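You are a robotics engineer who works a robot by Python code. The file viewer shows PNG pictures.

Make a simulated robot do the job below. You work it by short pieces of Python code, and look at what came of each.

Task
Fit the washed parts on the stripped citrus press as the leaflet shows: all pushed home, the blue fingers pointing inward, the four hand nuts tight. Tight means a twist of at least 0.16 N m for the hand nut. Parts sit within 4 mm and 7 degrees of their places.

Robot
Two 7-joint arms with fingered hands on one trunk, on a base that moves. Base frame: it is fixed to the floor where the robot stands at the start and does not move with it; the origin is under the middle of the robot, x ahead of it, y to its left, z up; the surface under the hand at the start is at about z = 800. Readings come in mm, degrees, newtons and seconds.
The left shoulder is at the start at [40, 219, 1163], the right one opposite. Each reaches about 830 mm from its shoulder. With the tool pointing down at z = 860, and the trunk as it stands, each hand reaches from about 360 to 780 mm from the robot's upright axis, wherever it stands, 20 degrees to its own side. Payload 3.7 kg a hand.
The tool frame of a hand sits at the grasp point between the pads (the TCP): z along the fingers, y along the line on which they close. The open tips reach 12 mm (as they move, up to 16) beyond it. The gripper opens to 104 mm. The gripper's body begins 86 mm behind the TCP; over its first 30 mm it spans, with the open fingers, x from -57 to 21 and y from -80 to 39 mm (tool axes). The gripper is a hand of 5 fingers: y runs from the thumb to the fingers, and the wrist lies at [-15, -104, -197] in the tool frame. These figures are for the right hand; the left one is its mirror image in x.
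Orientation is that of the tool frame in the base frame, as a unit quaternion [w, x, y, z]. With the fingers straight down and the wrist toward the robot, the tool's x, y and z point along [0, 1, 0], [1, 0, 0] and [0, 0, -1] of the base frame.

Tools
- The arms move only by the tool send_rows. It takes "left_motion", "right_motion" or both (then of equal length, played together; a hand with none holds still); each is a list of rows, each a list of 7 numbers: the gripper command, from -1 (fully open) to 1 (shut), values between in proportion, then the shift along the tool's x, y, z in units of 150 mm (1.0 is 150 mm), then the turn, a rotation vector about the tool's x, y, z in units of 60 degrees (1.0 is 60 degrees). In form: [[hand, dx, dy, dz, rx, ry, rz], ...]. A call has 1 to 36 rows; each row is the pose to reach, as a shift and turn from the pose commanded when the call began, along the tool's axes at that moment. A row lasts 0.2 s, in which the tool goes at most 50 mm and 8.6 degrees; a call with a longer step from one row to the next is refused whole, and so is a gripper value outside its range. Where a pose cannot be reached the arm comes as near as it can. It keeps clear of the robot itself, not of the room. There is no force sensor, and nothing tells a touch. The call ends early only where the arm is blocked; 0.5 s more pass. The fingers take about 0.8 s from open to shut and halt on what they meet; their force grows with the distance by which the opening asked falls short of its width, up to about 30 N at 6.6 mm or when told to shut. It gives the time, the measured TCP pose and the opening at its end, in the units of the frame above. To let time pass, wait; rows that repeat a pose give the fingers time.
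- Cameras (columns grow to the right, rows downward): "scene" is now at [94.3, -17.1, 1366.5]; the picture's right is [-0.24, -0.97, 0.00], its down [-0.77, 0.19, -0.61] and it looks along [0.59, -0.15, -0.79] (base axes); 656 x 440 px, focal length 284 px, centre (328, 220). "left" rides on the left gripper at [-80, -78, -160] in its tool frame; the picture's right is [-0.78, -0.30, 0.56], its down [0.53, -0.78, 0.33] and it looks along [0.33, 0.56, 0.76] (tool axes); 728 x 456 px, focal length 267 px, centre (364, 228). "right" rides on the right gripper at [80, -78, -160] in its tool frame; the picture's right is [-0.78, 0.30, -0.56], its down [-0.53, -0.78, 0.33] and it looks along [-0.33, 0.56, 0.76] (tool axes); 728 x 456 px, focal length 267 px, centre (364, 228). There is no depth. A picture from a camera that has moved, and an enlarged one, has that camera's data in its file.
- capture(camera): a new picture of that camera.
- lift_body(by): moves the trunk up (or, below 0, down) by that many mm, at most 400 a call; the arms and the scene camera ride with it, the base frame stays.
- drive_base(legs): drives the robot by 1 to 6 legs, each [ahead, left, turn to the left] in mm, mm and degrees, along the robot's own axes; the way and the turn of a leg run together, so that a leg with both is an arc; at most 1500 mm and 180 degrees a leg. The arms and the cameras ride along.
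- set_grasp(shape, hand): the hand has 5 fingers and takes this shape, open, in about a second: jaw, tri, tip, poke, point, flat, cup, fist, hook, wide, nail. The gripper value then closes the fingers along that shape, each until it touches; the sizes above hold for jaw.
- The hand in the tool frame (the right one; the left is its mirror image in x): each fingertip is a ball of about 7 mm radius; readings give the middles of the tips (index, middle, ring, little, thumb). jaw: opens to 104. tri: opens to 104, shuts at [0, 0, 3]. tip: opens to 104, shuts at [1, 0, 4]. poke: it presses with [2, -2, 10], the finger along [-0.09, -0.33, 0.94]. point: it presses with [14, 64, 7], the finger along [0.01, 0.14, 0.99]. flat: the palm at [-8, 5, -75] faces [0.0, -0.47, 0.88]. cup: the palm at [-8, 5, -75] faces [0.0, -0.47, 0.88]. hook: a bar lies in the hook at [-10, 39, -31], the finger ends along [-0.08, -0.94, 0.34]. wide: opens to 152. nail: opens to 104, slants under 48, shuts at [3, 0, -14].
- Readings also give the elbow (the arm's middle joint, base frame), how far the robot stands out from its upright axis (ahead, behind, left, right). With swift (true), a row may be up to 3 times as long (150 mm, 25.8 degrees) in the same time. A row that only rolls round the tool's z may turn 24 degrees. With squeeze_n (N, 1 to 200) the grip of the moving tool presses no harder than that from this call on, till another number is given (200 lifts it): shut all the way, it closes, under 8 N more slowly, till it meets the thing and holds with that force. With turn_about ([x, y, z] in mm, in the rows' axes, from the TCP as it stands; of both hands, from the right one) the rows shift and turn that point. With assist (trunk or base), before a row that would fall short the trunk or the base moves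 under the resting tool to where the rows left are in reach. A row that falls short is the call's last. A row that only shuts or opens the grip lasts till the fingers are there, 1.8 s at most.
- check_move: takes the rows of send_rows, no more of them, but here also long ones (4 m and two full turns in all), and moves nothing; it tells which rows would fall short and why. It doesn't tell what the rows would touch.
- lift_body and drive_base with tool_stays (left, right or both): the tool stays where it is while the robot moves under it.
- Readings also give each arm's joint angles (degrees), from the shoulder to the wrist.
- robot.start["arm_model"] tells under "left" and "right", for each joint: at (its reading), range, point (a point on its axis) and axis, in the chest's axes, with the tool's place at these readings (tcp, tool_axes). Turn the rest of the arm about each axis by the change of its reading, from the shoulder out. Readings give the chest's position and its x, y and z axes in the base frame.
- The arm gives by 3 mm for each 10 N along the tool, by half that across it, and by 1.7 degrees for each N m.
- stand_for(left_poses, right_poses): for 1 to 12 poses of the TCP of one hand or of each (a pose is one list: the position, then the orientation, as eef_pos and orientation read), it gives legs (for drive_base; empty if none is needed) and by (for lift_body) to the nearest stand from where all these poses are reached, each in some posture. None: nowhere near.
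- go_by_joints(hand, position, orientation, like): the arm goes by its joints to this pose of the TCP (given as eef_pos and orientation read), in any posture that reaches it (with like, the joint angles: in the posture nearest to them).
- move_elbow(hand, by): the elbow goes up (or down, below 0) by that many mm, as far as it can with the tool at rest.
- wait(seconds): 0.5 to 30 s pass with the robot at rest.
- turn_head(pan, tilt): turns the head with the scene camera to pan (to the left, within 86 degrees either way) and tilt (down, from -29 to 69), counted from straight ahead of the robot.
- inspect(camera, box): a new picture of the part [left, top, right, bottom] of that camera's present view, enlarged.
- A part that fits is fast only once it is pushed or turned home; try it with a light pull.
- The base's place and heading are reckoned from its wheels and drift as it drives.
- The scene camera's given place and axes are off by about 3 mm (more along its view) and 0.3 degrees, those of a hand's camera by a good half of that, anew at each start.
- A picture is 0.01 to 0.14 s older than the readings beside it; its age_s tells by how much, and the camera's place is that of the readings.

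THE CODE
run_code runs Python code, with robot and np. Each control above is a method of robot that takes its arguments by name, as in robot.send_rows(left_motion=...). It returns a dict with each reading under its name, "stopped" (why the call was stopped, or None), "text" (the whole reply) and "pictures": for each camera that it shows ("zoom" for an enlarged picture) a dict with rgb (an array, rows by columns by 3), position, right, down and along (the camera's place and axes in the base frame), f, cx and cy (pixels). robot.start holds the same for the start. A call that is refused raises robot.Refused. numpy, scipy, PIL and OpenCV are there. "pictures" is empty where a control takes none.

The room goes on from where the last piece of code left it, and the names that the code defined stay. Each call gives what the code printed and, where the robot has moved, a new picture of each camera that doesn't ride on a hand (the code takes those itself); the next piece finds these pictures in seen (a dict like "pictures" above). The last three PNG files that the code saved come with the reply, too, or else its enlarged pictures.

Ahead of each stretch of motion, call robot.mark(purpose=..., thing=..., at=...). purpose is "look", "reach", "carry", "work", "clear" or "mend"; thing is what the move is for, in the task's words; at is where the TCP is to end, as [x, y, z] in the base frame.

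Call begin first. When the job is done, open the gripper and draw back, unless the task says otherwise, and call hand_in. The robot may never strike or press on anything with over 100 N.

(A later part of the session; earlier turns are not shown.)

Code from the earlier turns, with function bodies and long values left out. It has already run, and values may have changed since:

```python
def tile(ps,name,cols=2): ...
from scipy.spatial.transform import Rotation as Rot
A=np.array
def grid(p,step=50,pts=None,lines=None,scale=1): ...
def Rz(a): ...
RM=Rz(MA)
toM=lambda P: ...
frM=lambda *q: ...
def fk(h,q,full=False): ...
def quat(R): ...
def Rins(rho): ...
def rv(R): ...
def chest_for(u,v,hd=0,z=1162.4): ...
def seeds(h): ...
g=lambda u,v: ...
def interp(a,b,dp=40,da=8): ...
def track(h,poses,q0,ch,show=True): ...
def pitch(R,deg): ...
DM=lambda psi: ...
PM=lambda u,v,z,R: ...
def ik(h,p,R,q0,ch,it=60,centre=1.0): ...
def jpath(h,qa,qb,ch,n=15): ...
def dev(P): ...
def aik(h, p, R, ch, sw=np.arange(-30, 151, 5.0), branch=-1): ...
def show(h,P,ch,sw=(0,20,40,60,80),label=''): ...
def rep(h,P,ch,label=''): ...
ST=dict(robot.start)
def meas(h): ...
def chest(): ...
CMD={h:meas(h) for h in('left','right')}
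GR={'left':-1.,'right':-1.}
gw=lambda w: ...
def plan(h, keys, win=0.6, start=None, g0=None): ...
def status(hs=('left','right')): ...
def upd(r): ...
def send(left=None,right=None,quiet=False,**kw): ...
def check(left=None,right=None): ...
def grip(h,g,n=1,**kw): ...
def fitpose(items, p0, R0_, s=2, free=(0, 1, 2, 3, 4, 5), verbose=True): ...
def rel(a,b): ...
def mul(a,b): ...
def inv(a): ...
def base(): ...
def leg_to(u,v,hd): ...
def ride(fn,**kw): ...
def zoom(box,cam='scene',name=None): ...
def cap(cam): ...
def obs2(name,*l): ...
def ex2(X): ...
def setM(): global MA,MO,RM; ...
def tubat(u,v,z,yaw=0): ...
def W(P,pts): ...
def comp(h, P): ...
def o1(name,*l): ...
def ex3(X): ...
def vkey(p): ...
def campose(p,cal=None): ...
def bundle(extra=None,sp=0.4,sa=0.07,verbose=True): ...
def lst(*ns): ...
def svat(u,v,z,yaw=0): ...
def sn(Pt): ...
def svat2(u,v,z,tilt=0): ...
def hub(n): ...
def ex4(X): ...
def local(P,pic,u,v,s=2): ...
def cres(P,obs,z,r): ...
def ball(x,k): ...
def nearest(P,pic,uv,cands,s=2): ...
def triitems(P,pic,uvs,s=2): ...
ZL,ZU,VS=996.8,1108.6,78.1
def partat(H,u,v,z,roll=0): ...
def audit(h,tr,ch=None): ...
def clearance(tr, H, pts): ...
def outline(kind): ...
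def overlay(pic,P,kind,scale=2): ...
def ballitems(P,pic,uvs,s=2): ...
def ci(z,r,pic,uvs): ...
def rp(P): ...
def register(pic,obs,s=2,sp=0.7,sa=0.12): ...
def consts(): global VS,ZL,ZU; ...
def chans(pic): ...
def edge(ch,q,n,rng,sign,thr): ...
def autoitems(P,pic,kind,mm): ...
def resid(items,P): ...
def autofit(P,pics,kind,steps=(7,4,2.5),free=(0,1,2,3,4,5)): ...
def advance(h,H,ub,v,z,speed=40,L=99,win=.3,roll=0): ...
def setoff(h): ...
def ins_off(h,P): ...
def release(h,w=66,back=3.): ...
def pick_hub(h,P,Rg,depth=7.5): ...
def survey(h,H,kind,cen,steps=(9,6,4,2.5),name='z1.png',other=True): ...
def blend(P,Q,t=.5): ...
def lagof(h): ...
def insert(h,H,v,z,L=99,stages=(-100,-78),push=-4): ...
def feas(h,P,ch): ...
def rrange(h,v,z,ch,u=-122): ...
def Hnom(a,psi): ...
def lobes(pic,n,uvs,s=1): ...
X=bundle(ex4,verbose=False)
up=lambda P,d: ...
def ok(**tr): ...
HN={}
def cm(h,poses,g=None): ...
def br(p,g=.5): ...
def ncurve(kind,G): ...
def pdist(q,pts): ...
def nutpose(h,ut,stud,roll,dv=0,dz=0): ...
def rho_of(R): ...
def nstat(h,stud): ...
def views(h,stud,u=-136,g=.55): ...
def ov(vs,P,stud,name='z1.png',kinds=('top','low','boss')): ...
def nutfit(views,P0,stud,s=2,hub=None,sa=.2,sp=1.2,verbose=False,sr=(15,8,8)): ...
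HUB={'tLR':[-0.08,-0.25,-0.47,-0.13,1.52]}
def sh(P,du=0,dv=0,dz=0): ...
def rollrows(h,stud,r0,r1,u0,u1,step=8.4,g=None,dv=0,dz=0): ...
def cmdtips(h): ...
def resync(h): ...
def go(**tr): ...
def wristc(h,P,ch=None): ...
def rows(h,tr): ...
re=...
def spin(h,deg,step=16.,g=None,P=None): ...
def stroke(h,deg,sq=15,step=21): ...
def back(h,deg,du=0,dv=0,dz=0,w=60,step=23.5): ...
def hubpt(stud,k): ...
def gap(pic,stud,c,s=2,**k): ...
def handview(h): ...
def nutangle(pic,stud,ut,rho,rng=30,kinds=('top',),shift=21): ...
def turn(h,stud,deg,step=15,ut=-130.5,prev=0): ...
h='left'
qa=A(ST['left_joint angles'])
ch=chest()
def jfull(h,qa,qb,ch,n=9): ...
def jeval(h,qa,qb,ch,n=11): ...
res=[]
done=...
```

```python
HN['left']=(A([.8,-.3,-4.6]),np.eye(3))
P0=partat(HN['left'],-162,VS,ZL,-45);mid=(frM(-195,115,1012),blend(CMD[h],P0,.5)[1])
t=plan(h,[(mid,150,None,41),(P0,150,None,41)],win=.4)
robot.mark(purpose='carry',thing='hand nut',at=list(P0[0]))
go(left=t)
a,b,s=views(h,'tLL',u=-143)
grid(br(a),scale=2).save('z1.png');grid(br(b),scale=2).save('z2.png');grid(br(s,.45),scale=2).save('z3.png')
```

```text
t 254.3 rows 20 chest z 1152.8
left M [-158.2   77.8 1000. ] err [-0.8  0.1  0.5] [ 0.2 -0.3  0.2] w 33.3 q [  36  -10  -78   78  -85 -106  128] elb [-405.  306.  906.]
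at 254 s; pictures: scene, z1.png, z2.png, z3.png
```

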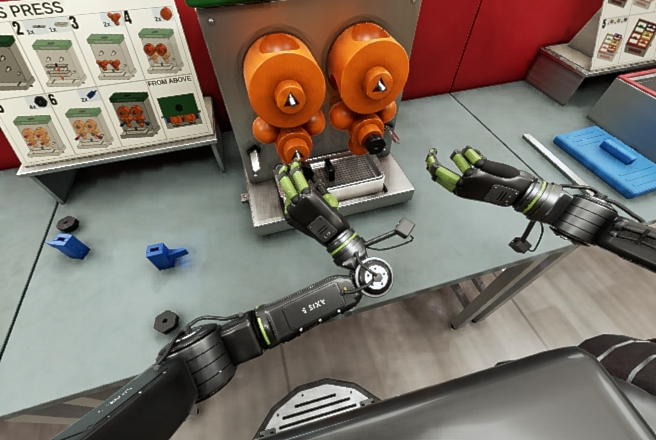

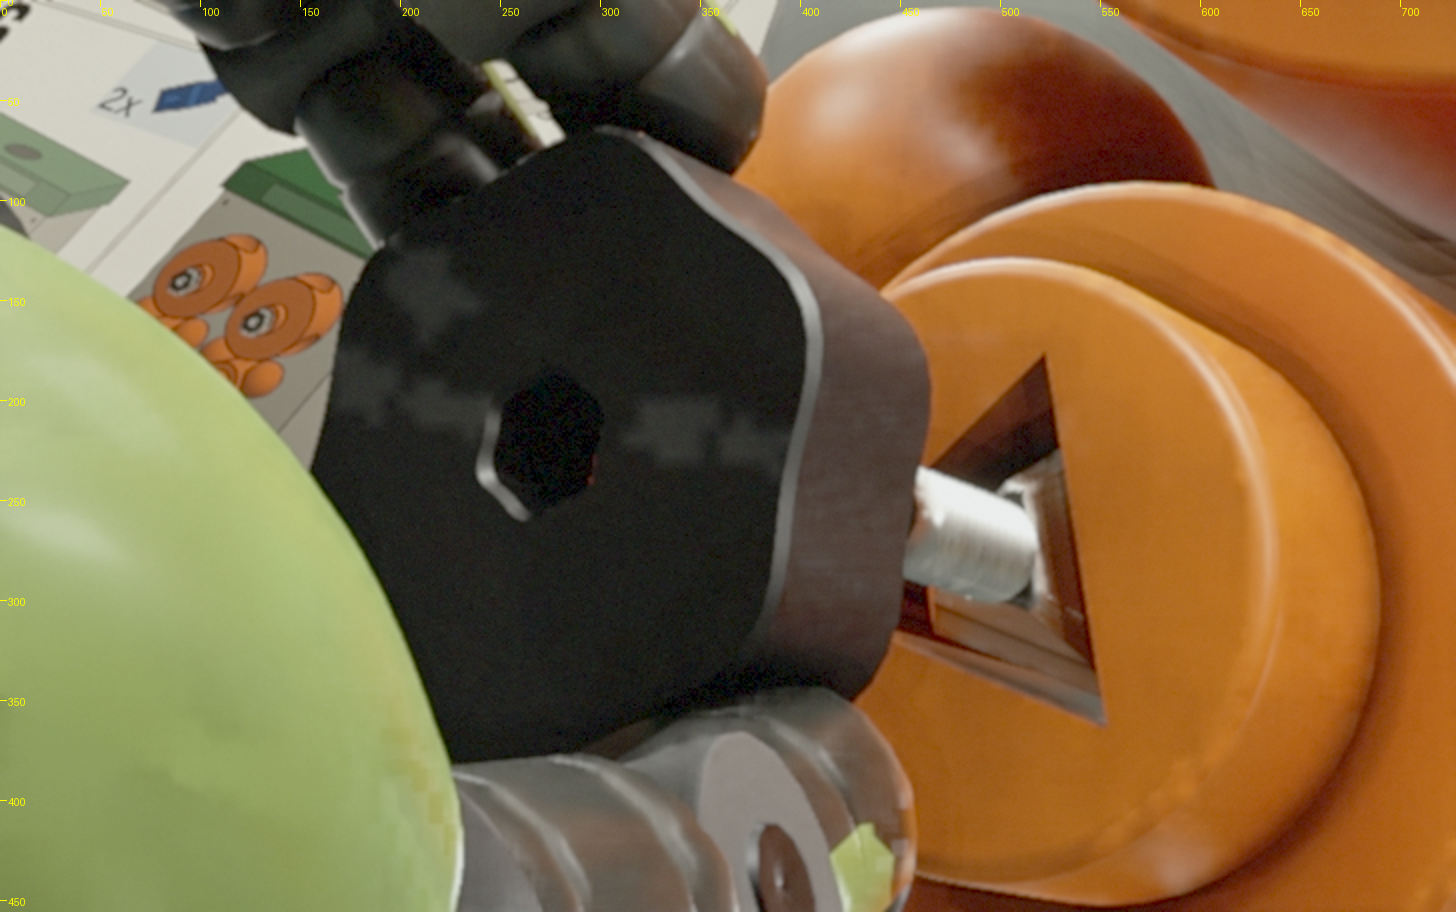

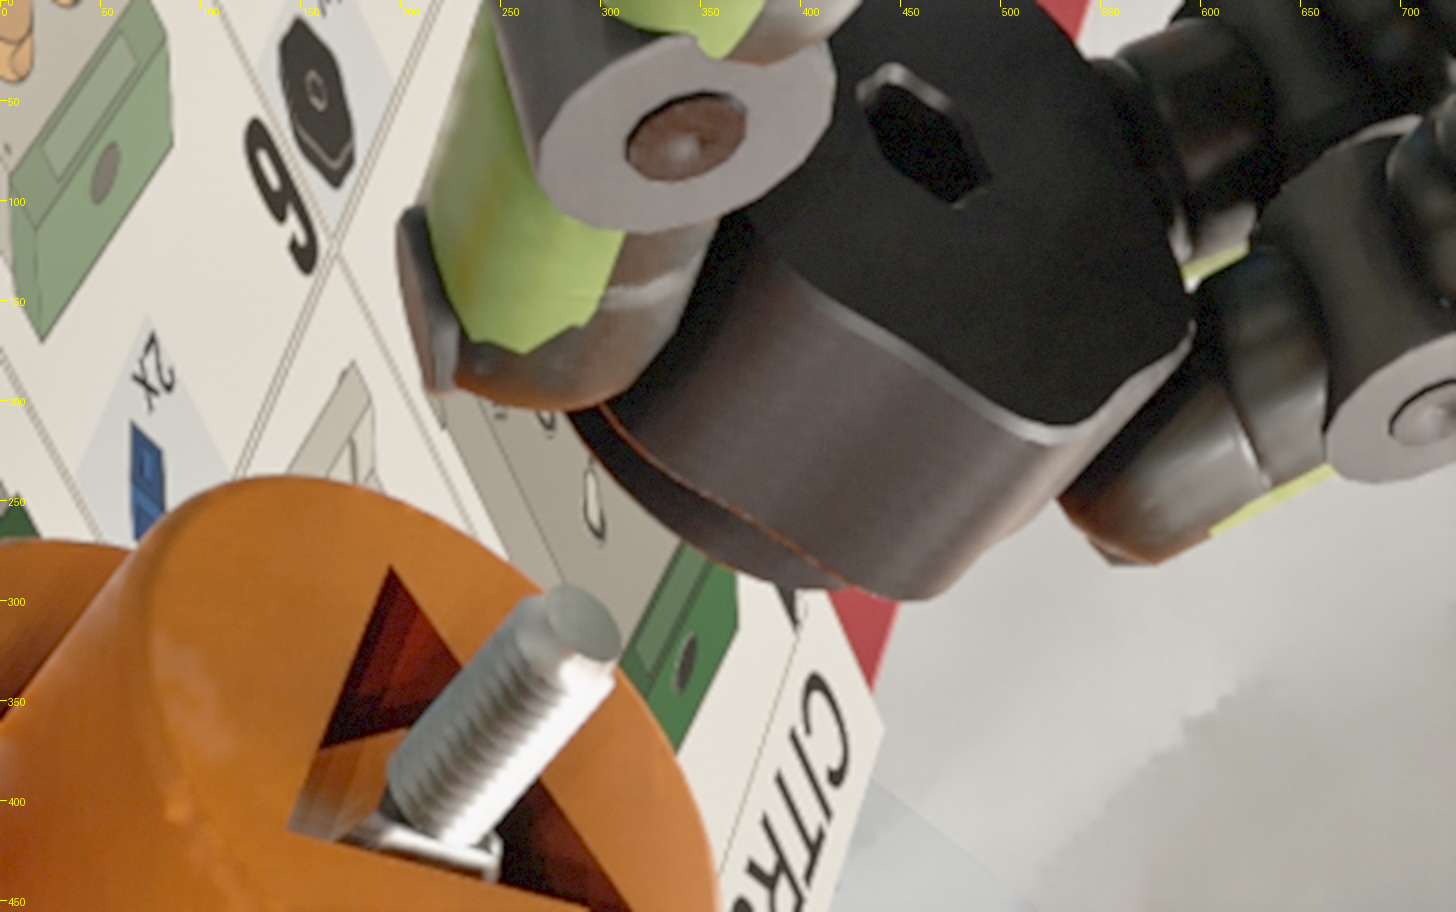

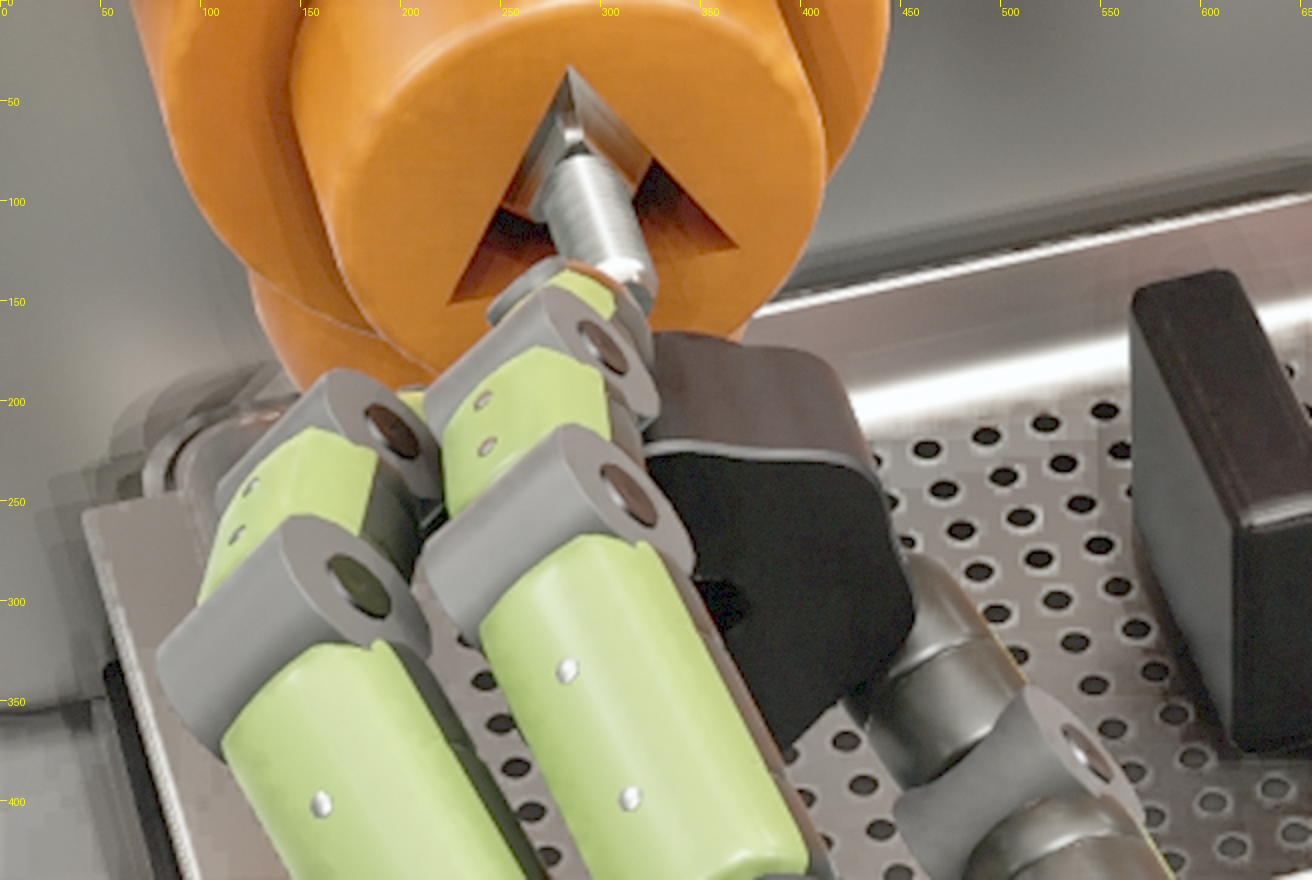

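```python
VA={'c':[(540,441)],'top':[(650,160),(700,210),(770,265),(803,330),(795,430),(778,520),(765,605),(372,260),(338,340),(324,420),(312,466),(540,153)],'low':[(900,312),(928,370),(925,450),(905,540),(893,630),(860,690)],'axis':[(915,524),(997,545)],'apex':[(1045,353)],'br':[(1106,726)]}
VB={'c':[(923,134)],'top':[(810,285),(900,338),(990,400),(1060,424),(1130,378),(1188,330),(1178,260),(1085,55),(1040,5)],'low':[(610,410),(660,465),(750,520),(840,578),(915,600)],'boss':[(572,418),(620,480),(690,543),(770,582)],'tip':[(583,624)],'axis':[(430,800),(520,690)],'bl':[(391,566)],'br':[(288,829)]}
VS_={'apex':[(569,64)],'bl':[(450,303)],'br':[(739,247)],'axis':[(580,190),(607,262)],'top':[(660,455),(740,459),(820,463),(868,480),(890,530),(912,600),(895,655),(840,700),(790,742)],'low':[(680,333),(740,345),(815,355),(845,390)]}
Pn,hb=nutfit([(a,VA),(b,VB),(s,VS_)],mul(meas(h),HN[h]),'tLL');HUB['tLL']=hb
Hn=rel(meas(h),Pn);print(Hn[0],np.degrees(rv(Hn[1])));ov((a,b,s),Pn,'tLL')
```

```text
worst [(np.float64(0.4), 'right', 'axis'), (np.float64(0.54), 'scene', 'low'), (np.float64(0.75), 'left', 'axis')]
hub [0.19, -0.13, -0.72, 0.0, 1.58] sd [0.2, 0.19, 0.14, 0.64, 0.37, 0.27]
pv [[-0.99, -0.76, -0.87, -0.05, -0.02, 0.07], [-1.11, 1.14, -0.25, -0.15, -0.06, -0.14], [-0.3, -0.38, 0.11, 0.05, -0.08, -0.02]]
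top-stud [-39.66, 2.37, -3.13] back-stud [-17.67, 2.27, -2.69] axis [-0.25, 1.14] rho -39.5
[ 5.  -1.2 -4.5] [-0.3 -0.9  5.2]
at 254 s; pictures: z1.png
```

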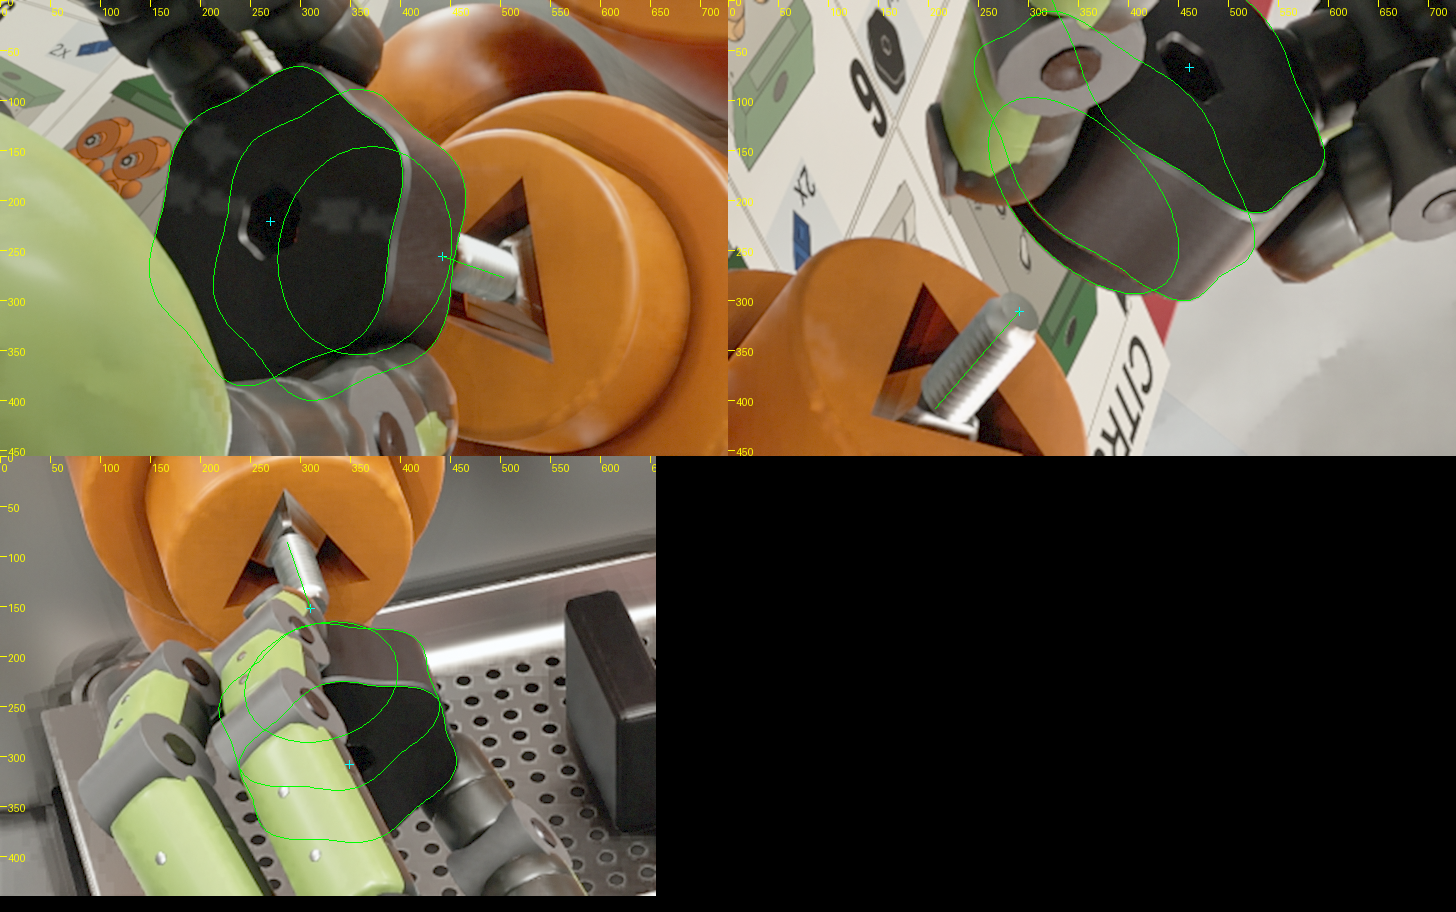

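```python
HN[h]=Hn;setoff(h);RHO=rho_of(Pn[1])
def puton(h,stud,RHO):
    robot.mark(purpose='carry',thing='hand nut',at=list(nutpose(h,-132,stud,RHO)[0]))
    go(**{h:plan(h,[(nutpose(h,-150,stud,RHO),35,None),(nutpose(h,-141.5,stud,RHO),18,None)],win=.3)},quiet=True);nstat(h,stud)
    if lagof(h)[0]>1.6: print('resists');return False
    go(**{h:plan(h,[(nutpose(h,-132,stud,RHO),20,None)],win=.15)},quiet=True);nstat(h,stud);return True
print(puton(h,'tLL',RHO))
a2,b2,s2=views(h,'tLL',u=-128);tile([br(x) for x in(a2,b2,s2)],'z1.png')
```

```text
nut top [-18.21, -0.82, -0.05] axis [-0.3, 0.1] rho -39.6 lag [-0.23, 0.84, 0.04] w 33.0 [[-9.0, 22.0, 4.4], [9.1, 23.4, 2.6], [-0.4, -24.7, 3.0]]
nut top [-9.87, 0.31, -1.16] axis [-0.3, 0.2] rho -39.7 lag [0.93, -0.3, 1.14] w 33.0 [[-9.0, 22.0, 4.4], [9.1, 23.4, 2.6], [-0.4, -24.7, 3.0]]
True
at 257 s; pictures: scene, z1.png
```

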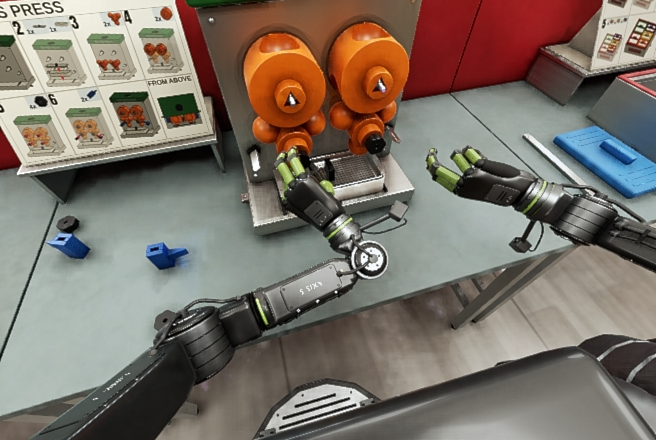

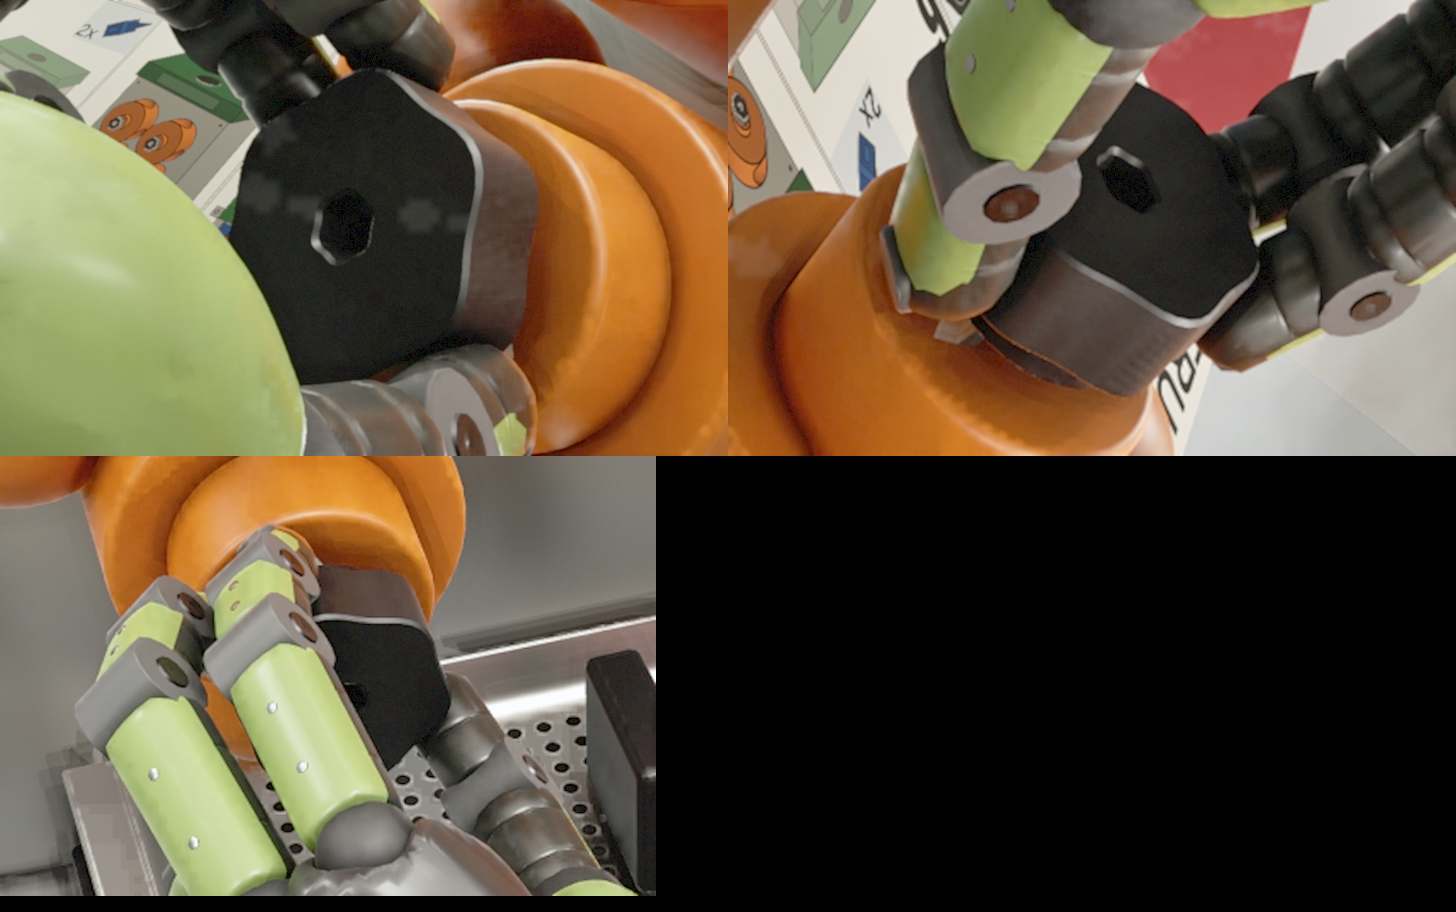

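```python
def spin_about(h,deg,c,step=20):
    p,R=CMD[h];n=int(np.ceil(abs(deg)/step));c=A([c[0],c[1],0.])
    rw=[[GR[h],0,0,0,0,0,deg*t/60] for t in np.arange(1,n+1)/n]
    tr=[(GR[h],p+R@c-R@Rz(deg*t)@c,R@Rz(deg*t)) for t in np.arange(1,n+1)/n]
    t=robot.check_move(**{h+'_motion':rows(h,tr)})['text']
    if 'every row is in reach' not in t: raise RuntimeError(t)
    try: r=upd(robot.send_rows(**{h+'_motion':rw},turn_about=c.tolist()))
    except robot.Refused as e:
        print('refused',e);n=int(np.ceil(abs(deg)/8.5))
        return go(**{h:[(GR[h],p+R@c-R@Rz(deg*t)@c,R@Rz(deg*t)) for t in np.arange(1,n+1)/n]})
    CMD[h]=tr[-1][1:];print(r['stopped'],r['time'],[l for l in r['text'].split('\n') if 'out of reach' in l]);status([h]);return r
robot.mark(purpose='work',thing='hand nut',at=list(CMD[h][0]))
spin_about(h,245,(2.4,-1.2),18);print(A(ST[h+'_fingertips'])[[0,1,4]].tolist())
v=handview(h);rho=rho_of(meas(h)[1]);an,im,sc=nutangle(v,'tLL',-133,rho);print(rho,an-rho)
a3,b3,s3=views(h,'tLL',u=-128);tile([im,br(b3),br(s3)],'z1.png')
```

```text
None 259.9 []
left M [-127.9   79.5 1000.3] err [-1.2  0.6  0.6] [-0.  -0.1  0.2] w 33.1 q [ 100  -10 -109   94   52  -98  -82] elb [-285.  301. 1201.]
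[[-9.9, 22.3, 4.0], [8.1, 23.3, 4.6], [-2.4, -25.0, 2.0]]
-160.03105585262114 1.8471080457596258
at 260 s; pictures: scene, z1.png
```

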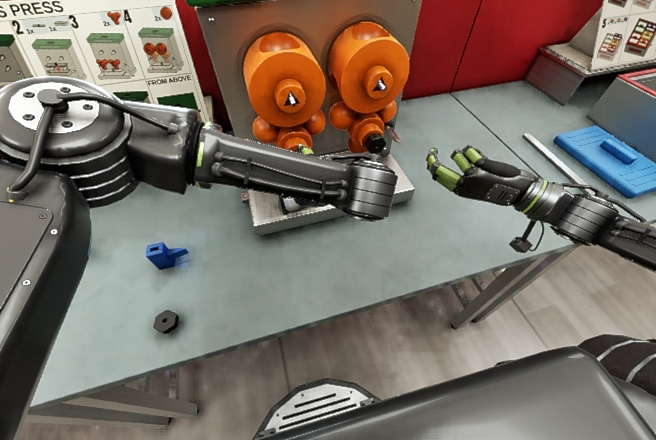

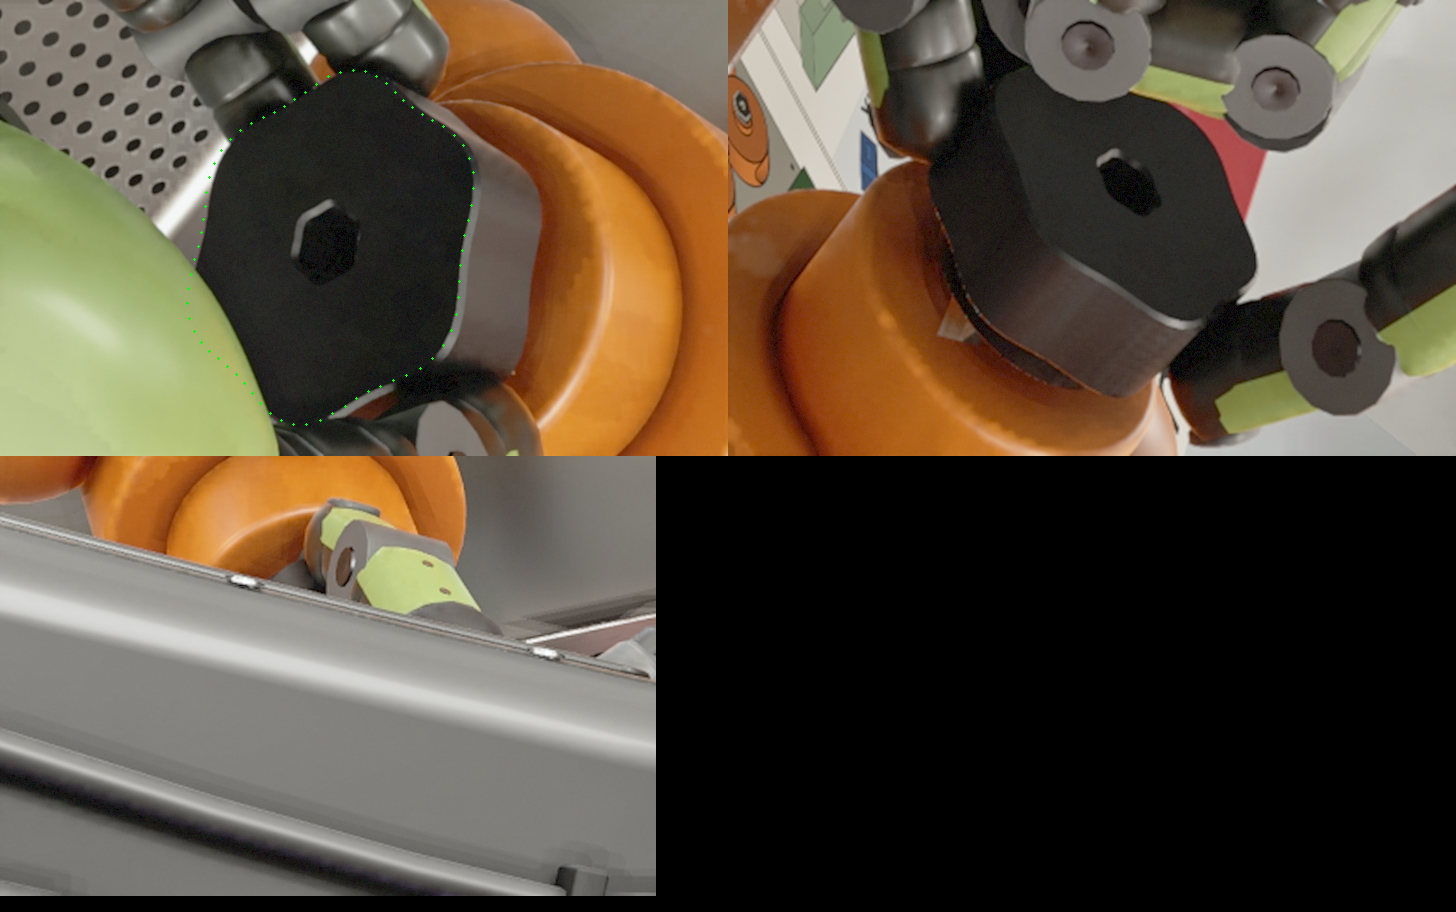

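```python
def pull(h,d=3.):
    m0=meas(h);c0=CMD[h];P=(c0[0]+RM[:,0]*((m0[0]-c0[0])@RM[:,0]-d),c0[1])
    go(**{h:plan(h,[(P,14,None)],win=.1)},quiet=True);dd=(meas(h)[0]-m0[0])@RM;print('moved',dd,'err',(meas(h)[0]-CMD[h][0])@RM);return dd[0]
robot.mark(purpose='work',thing='hand nut',at=list(sh(CMD[h],-4)[0]))
c_before=CMD[h]
pull(h,3.3)
a4,b4,s4=views(h,'tLL',u=-128);tile([br(x) for x in(a3,a4,b3,b4)],'z1.png')
```

```text
moved [-0.7  0.5  0.8] err [2.6 1.1 1.4]
at 261 s; pictures: scene, z1.png
```

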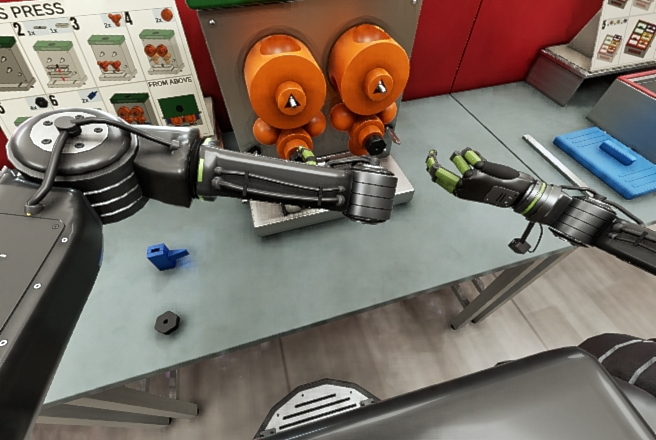

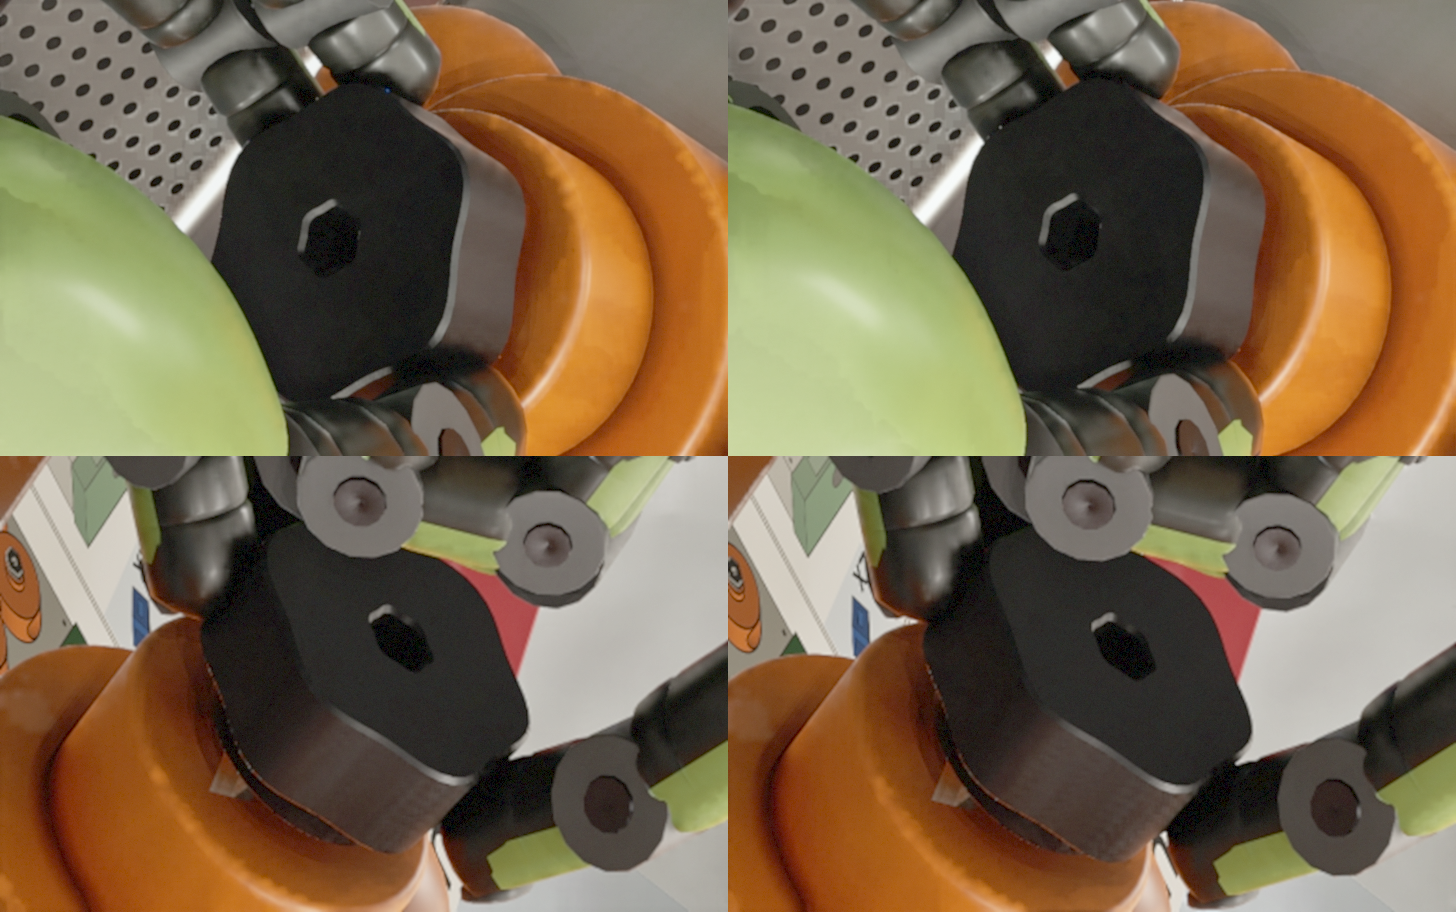

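```python
ut=gap(b4,'tLL',(396,191),s=1,br=(203,343))
def regrip(h,stud,rho,utcp,dv,dz,deg,w=60):
    # open, roll back by deg, recentre
    T=toM(X[stud]);go(**{h:[(gw(w),*CMD[h])]},quiet=True)
    t=spin(h,-deg,23.5);t+=[(gw(w-8),frM(utcp,T[1]+dv,T[2]+dz),Rins(rho))]
    go(**{h:t})
robot.mark(purpose='work',thing='hand nut',at=list(frM(-129,VS,ZL)))
regrip(h,'tLL',-42,-123+ut+4.3,-1.5,1.8,242)
stroke(h,244,12)
v=handview(h);rho=rho_of(meas(h)[1]);an,im,sc=nutangle(v,'tLL',-132,rho);print(rho,an-rho)
a5,b5,s5=views(h,'tLL',u=-128);tile([im,br(b5),br(b4)],'z1.png')
```

```text
[[0.0, 0.0]]
top at -9.72 from tip, gap 3.41, miss 3.1 px
t 265.4 rows 12 chest z 1153.2
left M [-128.7   76.5 1000. ] err [-0.2 -0.1 -0.5] [-0.1 -0.4  0.1] w 53.6 q [  38  -10  -77   74  -83 -103  129] elb [-395.  305.  914.]
grip 34.4 [[-8.7, 23.9, 3.6], [8.4, 25.1, 4.4], [-0.6, -24.9, 3.2]]
t 270.0 rows 12 chest z 1154.9
left M [-128.6   77.8 1001.1] err [-0.2  1.3  0.6] [ 0.4 -0.  -0.4] w 33.1 q [  96   -9 -107   94   48 -102  -85] elb [-281.  304. 1182.]
end  [[-8.7, 23.9, 3.6], [8.1, 24.9, 3.9], [-0.6, -24.9, 3.2]]
-157.6246012746385 6.481675010314433
at 270 s; pictures: scene, z1.png
```

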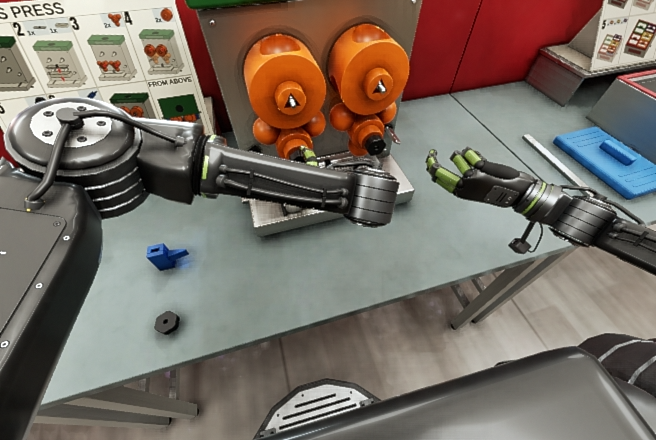

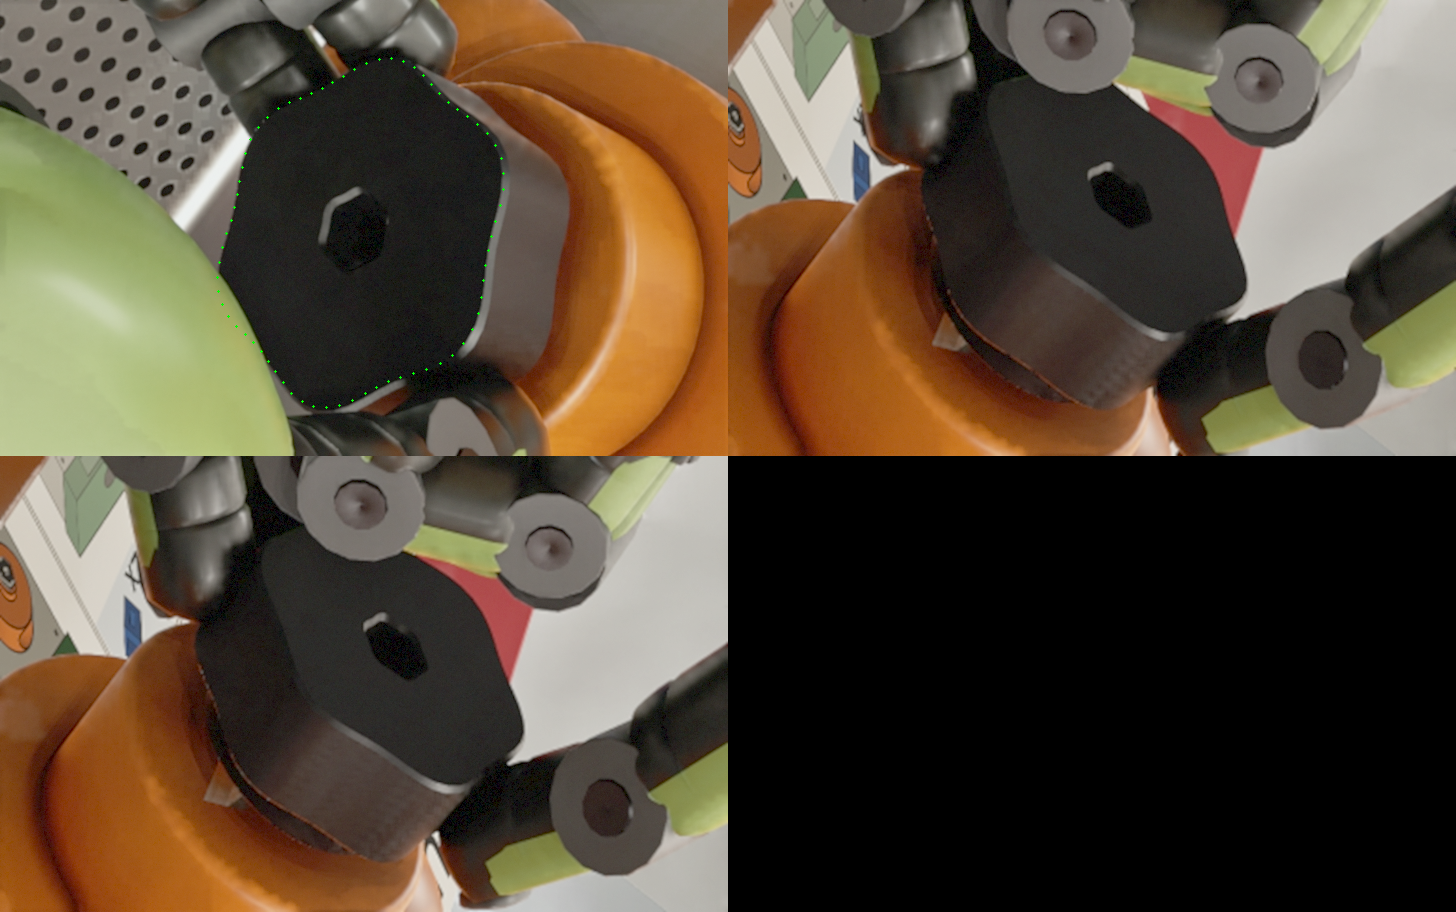

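```python
def lagnow(h,stud,ut,prev=0):
    v=handview(h);rho=rho_of(meas(h)[1]);an,im,sc=nutangle(v,stud,ut,rho+prev);print('rho %.1f lag %.1f nut mod60 %.1f'%(rho,an-rho,an%60));return an-rho,im
ims=[]
regrip(h,'tLL',-37,-127.4,-1.5,1.8,239);stroke(h,240,12);lg,im=lagnow(h,'tLL',-131.5);ims+=[im,br(views(h,'tLL',u=-128)[1])]
regrip(h,'tLL',-37,-126.6,-1.5,1.8,240);stroke(h,240,10);lg,im=lagnow(h,'tLL',-130.5);b6=views(h,'tLL',u=-128)[1];ims+=[im,br(b6)]
tile(ims,'z1.png')
```

```text
t 275.3 rows 12 chest z 1152.4
left M [-127.9   76.1  999. ] err [-0.5 -0.4 -1.5] [ 0.2 -0.4 -0.1] w 51.5 q [  38   -8  -77   75  -85 -100  125] elb [-394.  312.  913.]
grip 33.4 [[-9.1, 22.5, 3.2], [9.1, 24.2, 4.4], [0.4, -24.3, 2.3]]
t 279.8 rows 12 chest z 1152.7
left M [-127.3   78.8 1000.7] err [0.1 2.2 0.2] [0.4 0.1 0.1] w 31.9 q [  98  -10 -109   93   50 -101  -85] elb [-285.  300. 1189.]
end  [[-8.8, 23.4, 4.9], [7.9, 25.4, 3.6], [-0.8, -24.7, 3.1]]
rho -156.6 lag 3.8 nut mod60 27.1
t 284.9 rows 12 chest z 1152.7
left M [-126.3   75.6  999. ] err [ 0.3 -0.9 -1.5] [ 0.2 -0.4  0.1] w 49.6 q [  38   -9  -77   75  -85 -100  125] elb [-395.  312.  913.]
grip 35.7 [[-9.5, 23.8, 4.1], [9.1, 25.7, 4.3], [0.2, -25.2, 3.0]]
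t 288.9 rows 12 chest z 1151.1
left M [-125.9   78.7 1000.4] err [ 0.7  2.2 -0.1] [ 0.5 -0.2  0.1] w 33.7 q [  99  -10 -109   92   50 -101  -85] elb [-283.  298. 1190.]
end  [[-9.5, 23.8, 4.1], [8.3, 25.2, 3.0], [-0.7, -24.7, 3.1]]
rho -156.5 lag 6.0 nut mod60 29.5
at 289 s; pictures: scene, z1.png
```

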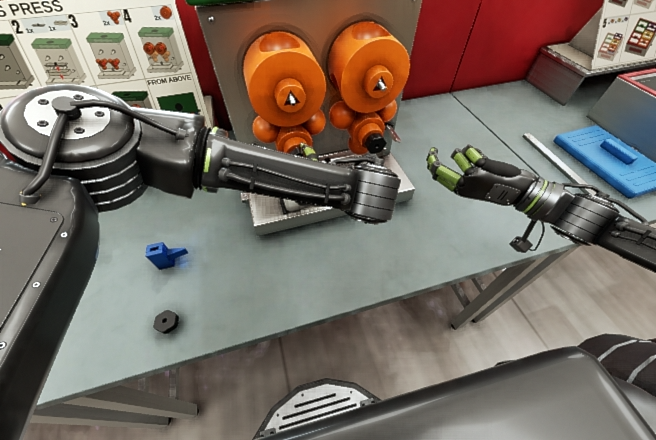

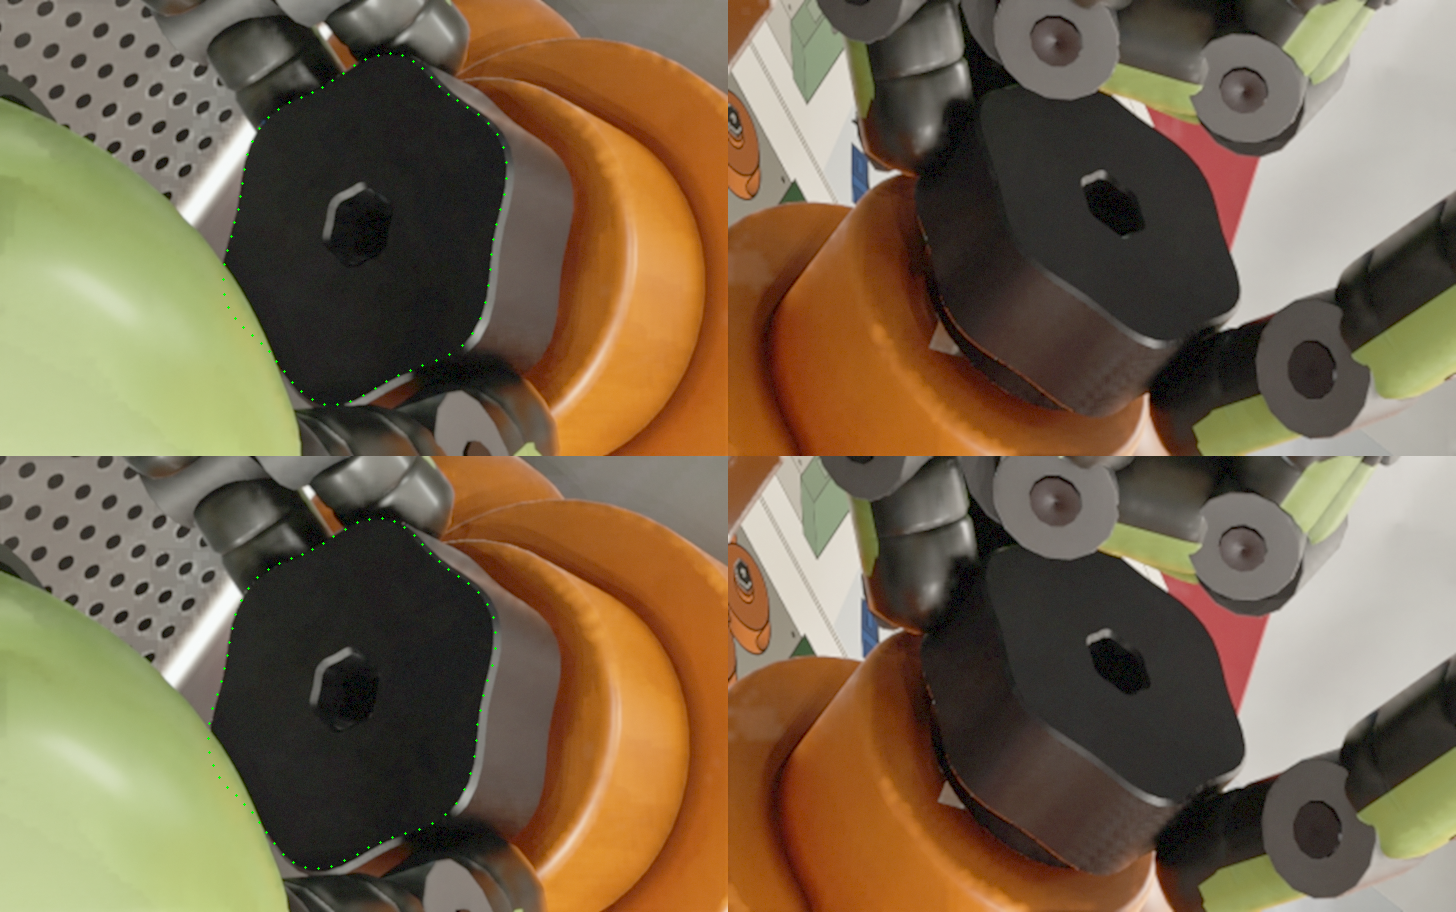

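```python
regrip(h,'tLL',-33,-126.0,-1.7,2.0,236)
go(left=[(1.,*CMD[h])],squeeze_n=10,quiet=True)
lg,im=lagnow(h,'tLL',-130);ims=[im]
for d in (100,45,45,45):
    l2,im=turn(h,'tLL',d,step=20,prev=lg);ims.append(im)
    if abs(l2-lg)>8: break
    lg=l2
tile(ims[-4:],'z1.png')
```

```text
t 294.2 rows 12 chest z 1153.3
left M [-126.8   74.9 1000.1] err [-0.8 -1.4 -0.6] [ 0.2 -0.4  0.1] w 52.5 q [ 37  -8 -76  76 -88 -97 122] elb [-400.  318.  909.]
rho -32.8 lag -0.4 nut mod60 26.8
t 297.2 rho 67.1 nut 59.0 (mod60 59.0) lag -8.0 rollerr 0.07 poserr [-0.3  1.3 -0.8] w 34.4 [[-8.9, 22.9, 4.0], [10.1, 23.6, 2.7], [-2.7, -27.4, 3.8]] [ 59  21 -93 111 -50 -60  30]
t 298.3 rho 111.7 nut 72.9 (mod60 12.9) lag -38.8 rollerr -0.29 poserr [-1.2  0.5 -2.3] w 32.9 [[-8.9, 22.9, 4.0], [8.7, 23.6, 3.0], [-6.2, -25.5, 3.2]] [  82   18 -102  117   -4  -67  -12]
at 298 s; pictures: scene, z1.png
```

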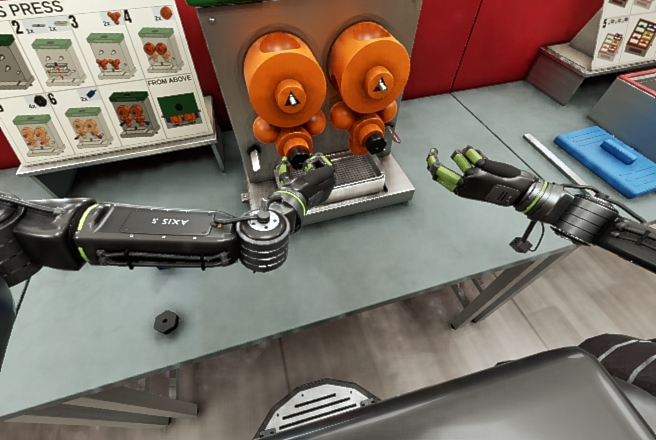

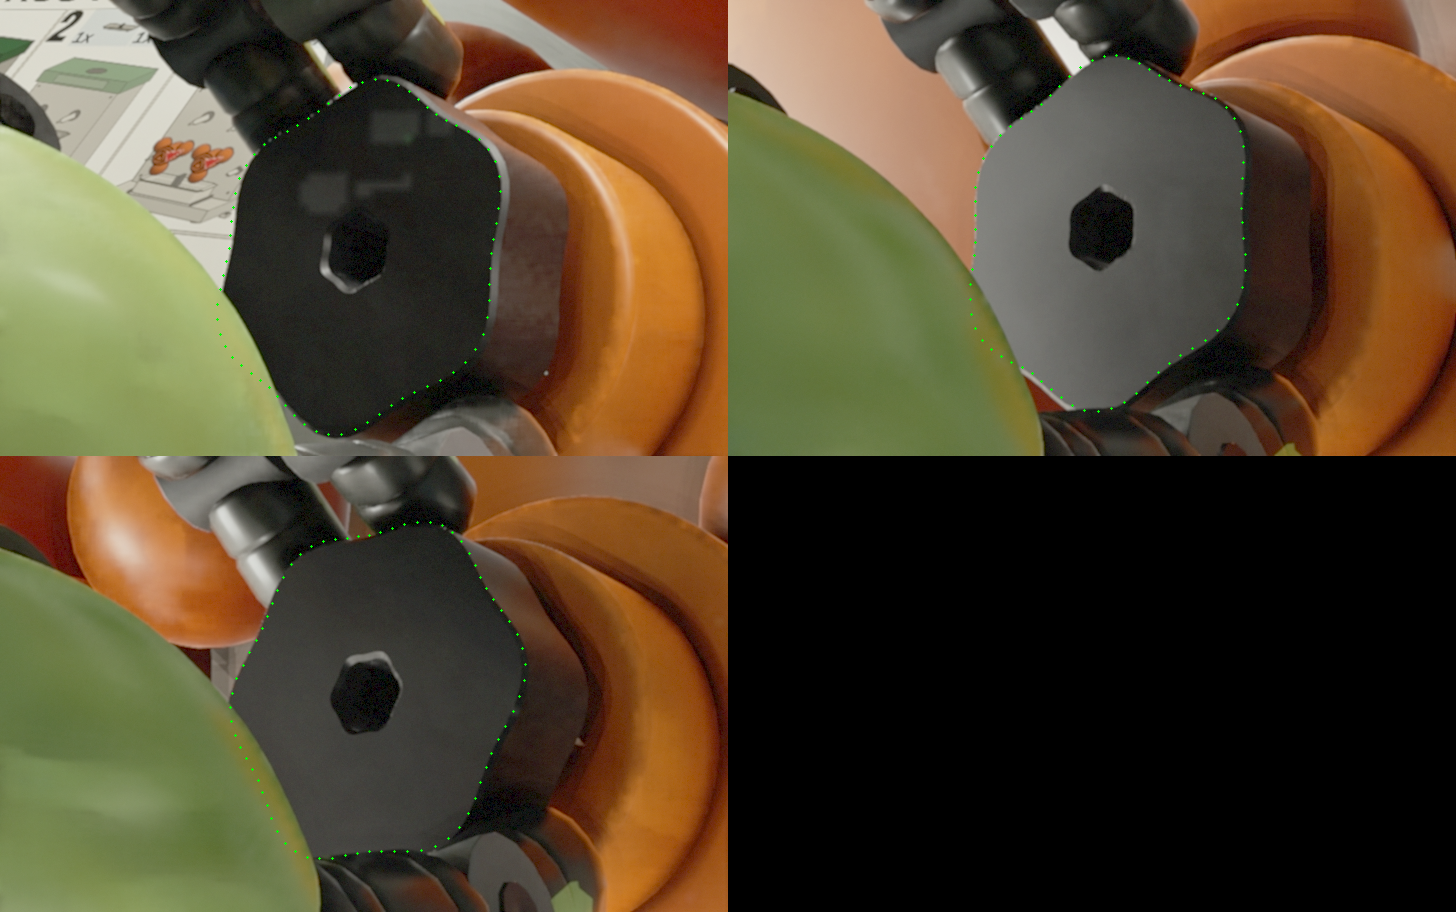

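```python
go(left=[(gw(50),*CMD[h])],quiet=True)
go(left=spin(h,16,16),quiet=True)
m=meas(h);print('free rollerr',np.degrees(rv(m[1]@CMD[h][1].T))@RM[:,0],(m[0]-CMD[h][0])@RM)
go(left=[(1.,*CMD[h])],squeeze_n=30,quiet=True);print(ST['left_width'],ST['left_fingertips'])
lg,im=lagnow(h,'tLL',-130,5);ims=[im]
for d in (16,14):
    lg,im=turn(h,'tLL',d,step=8,prev=lg);ims.append(im)
tile(ims,'z1.png')
```

```text
free rollerr 0.43992363228726716 [-0.1 -0.5 -0.7]
33.3 [[-9.1, 22.1, 3.8], [8.7, 22.2, 2.6], [25.9, -7.2, -60.0], [36.3, -8.5, -66.3], [0.5, -27.1, 2.1]]
rho 128.3 lag 2.7 nut mod60 11.1
t 303.1 rho 143.7 nut 131.5 (mod60 11.5) lag -12.3 rollerr -0.27 poserr [-0.9 -2.2  1.6] w 30.0 [[-7.1, 22.7, 4.6], [9.6, 19.6, 2.8], [-4.9, -25.6, 3.3]] [  96    9 -107  112   25  -74  -36]
t 304.7 rho 158.1 nut 161.1 (mod60 41.1) lag 3.0 rollerr 0.06 poserr [ 0.6  0.2 -0.7] w 32.2 [[-9.2, 22.9, 4.5], [9.8, 21.8, 2.3], [1.4, -26.7, 1.4]] [ 100    4 -109  108   36  -78  -47]
at 305 s; pictures: scene, z1.png
```

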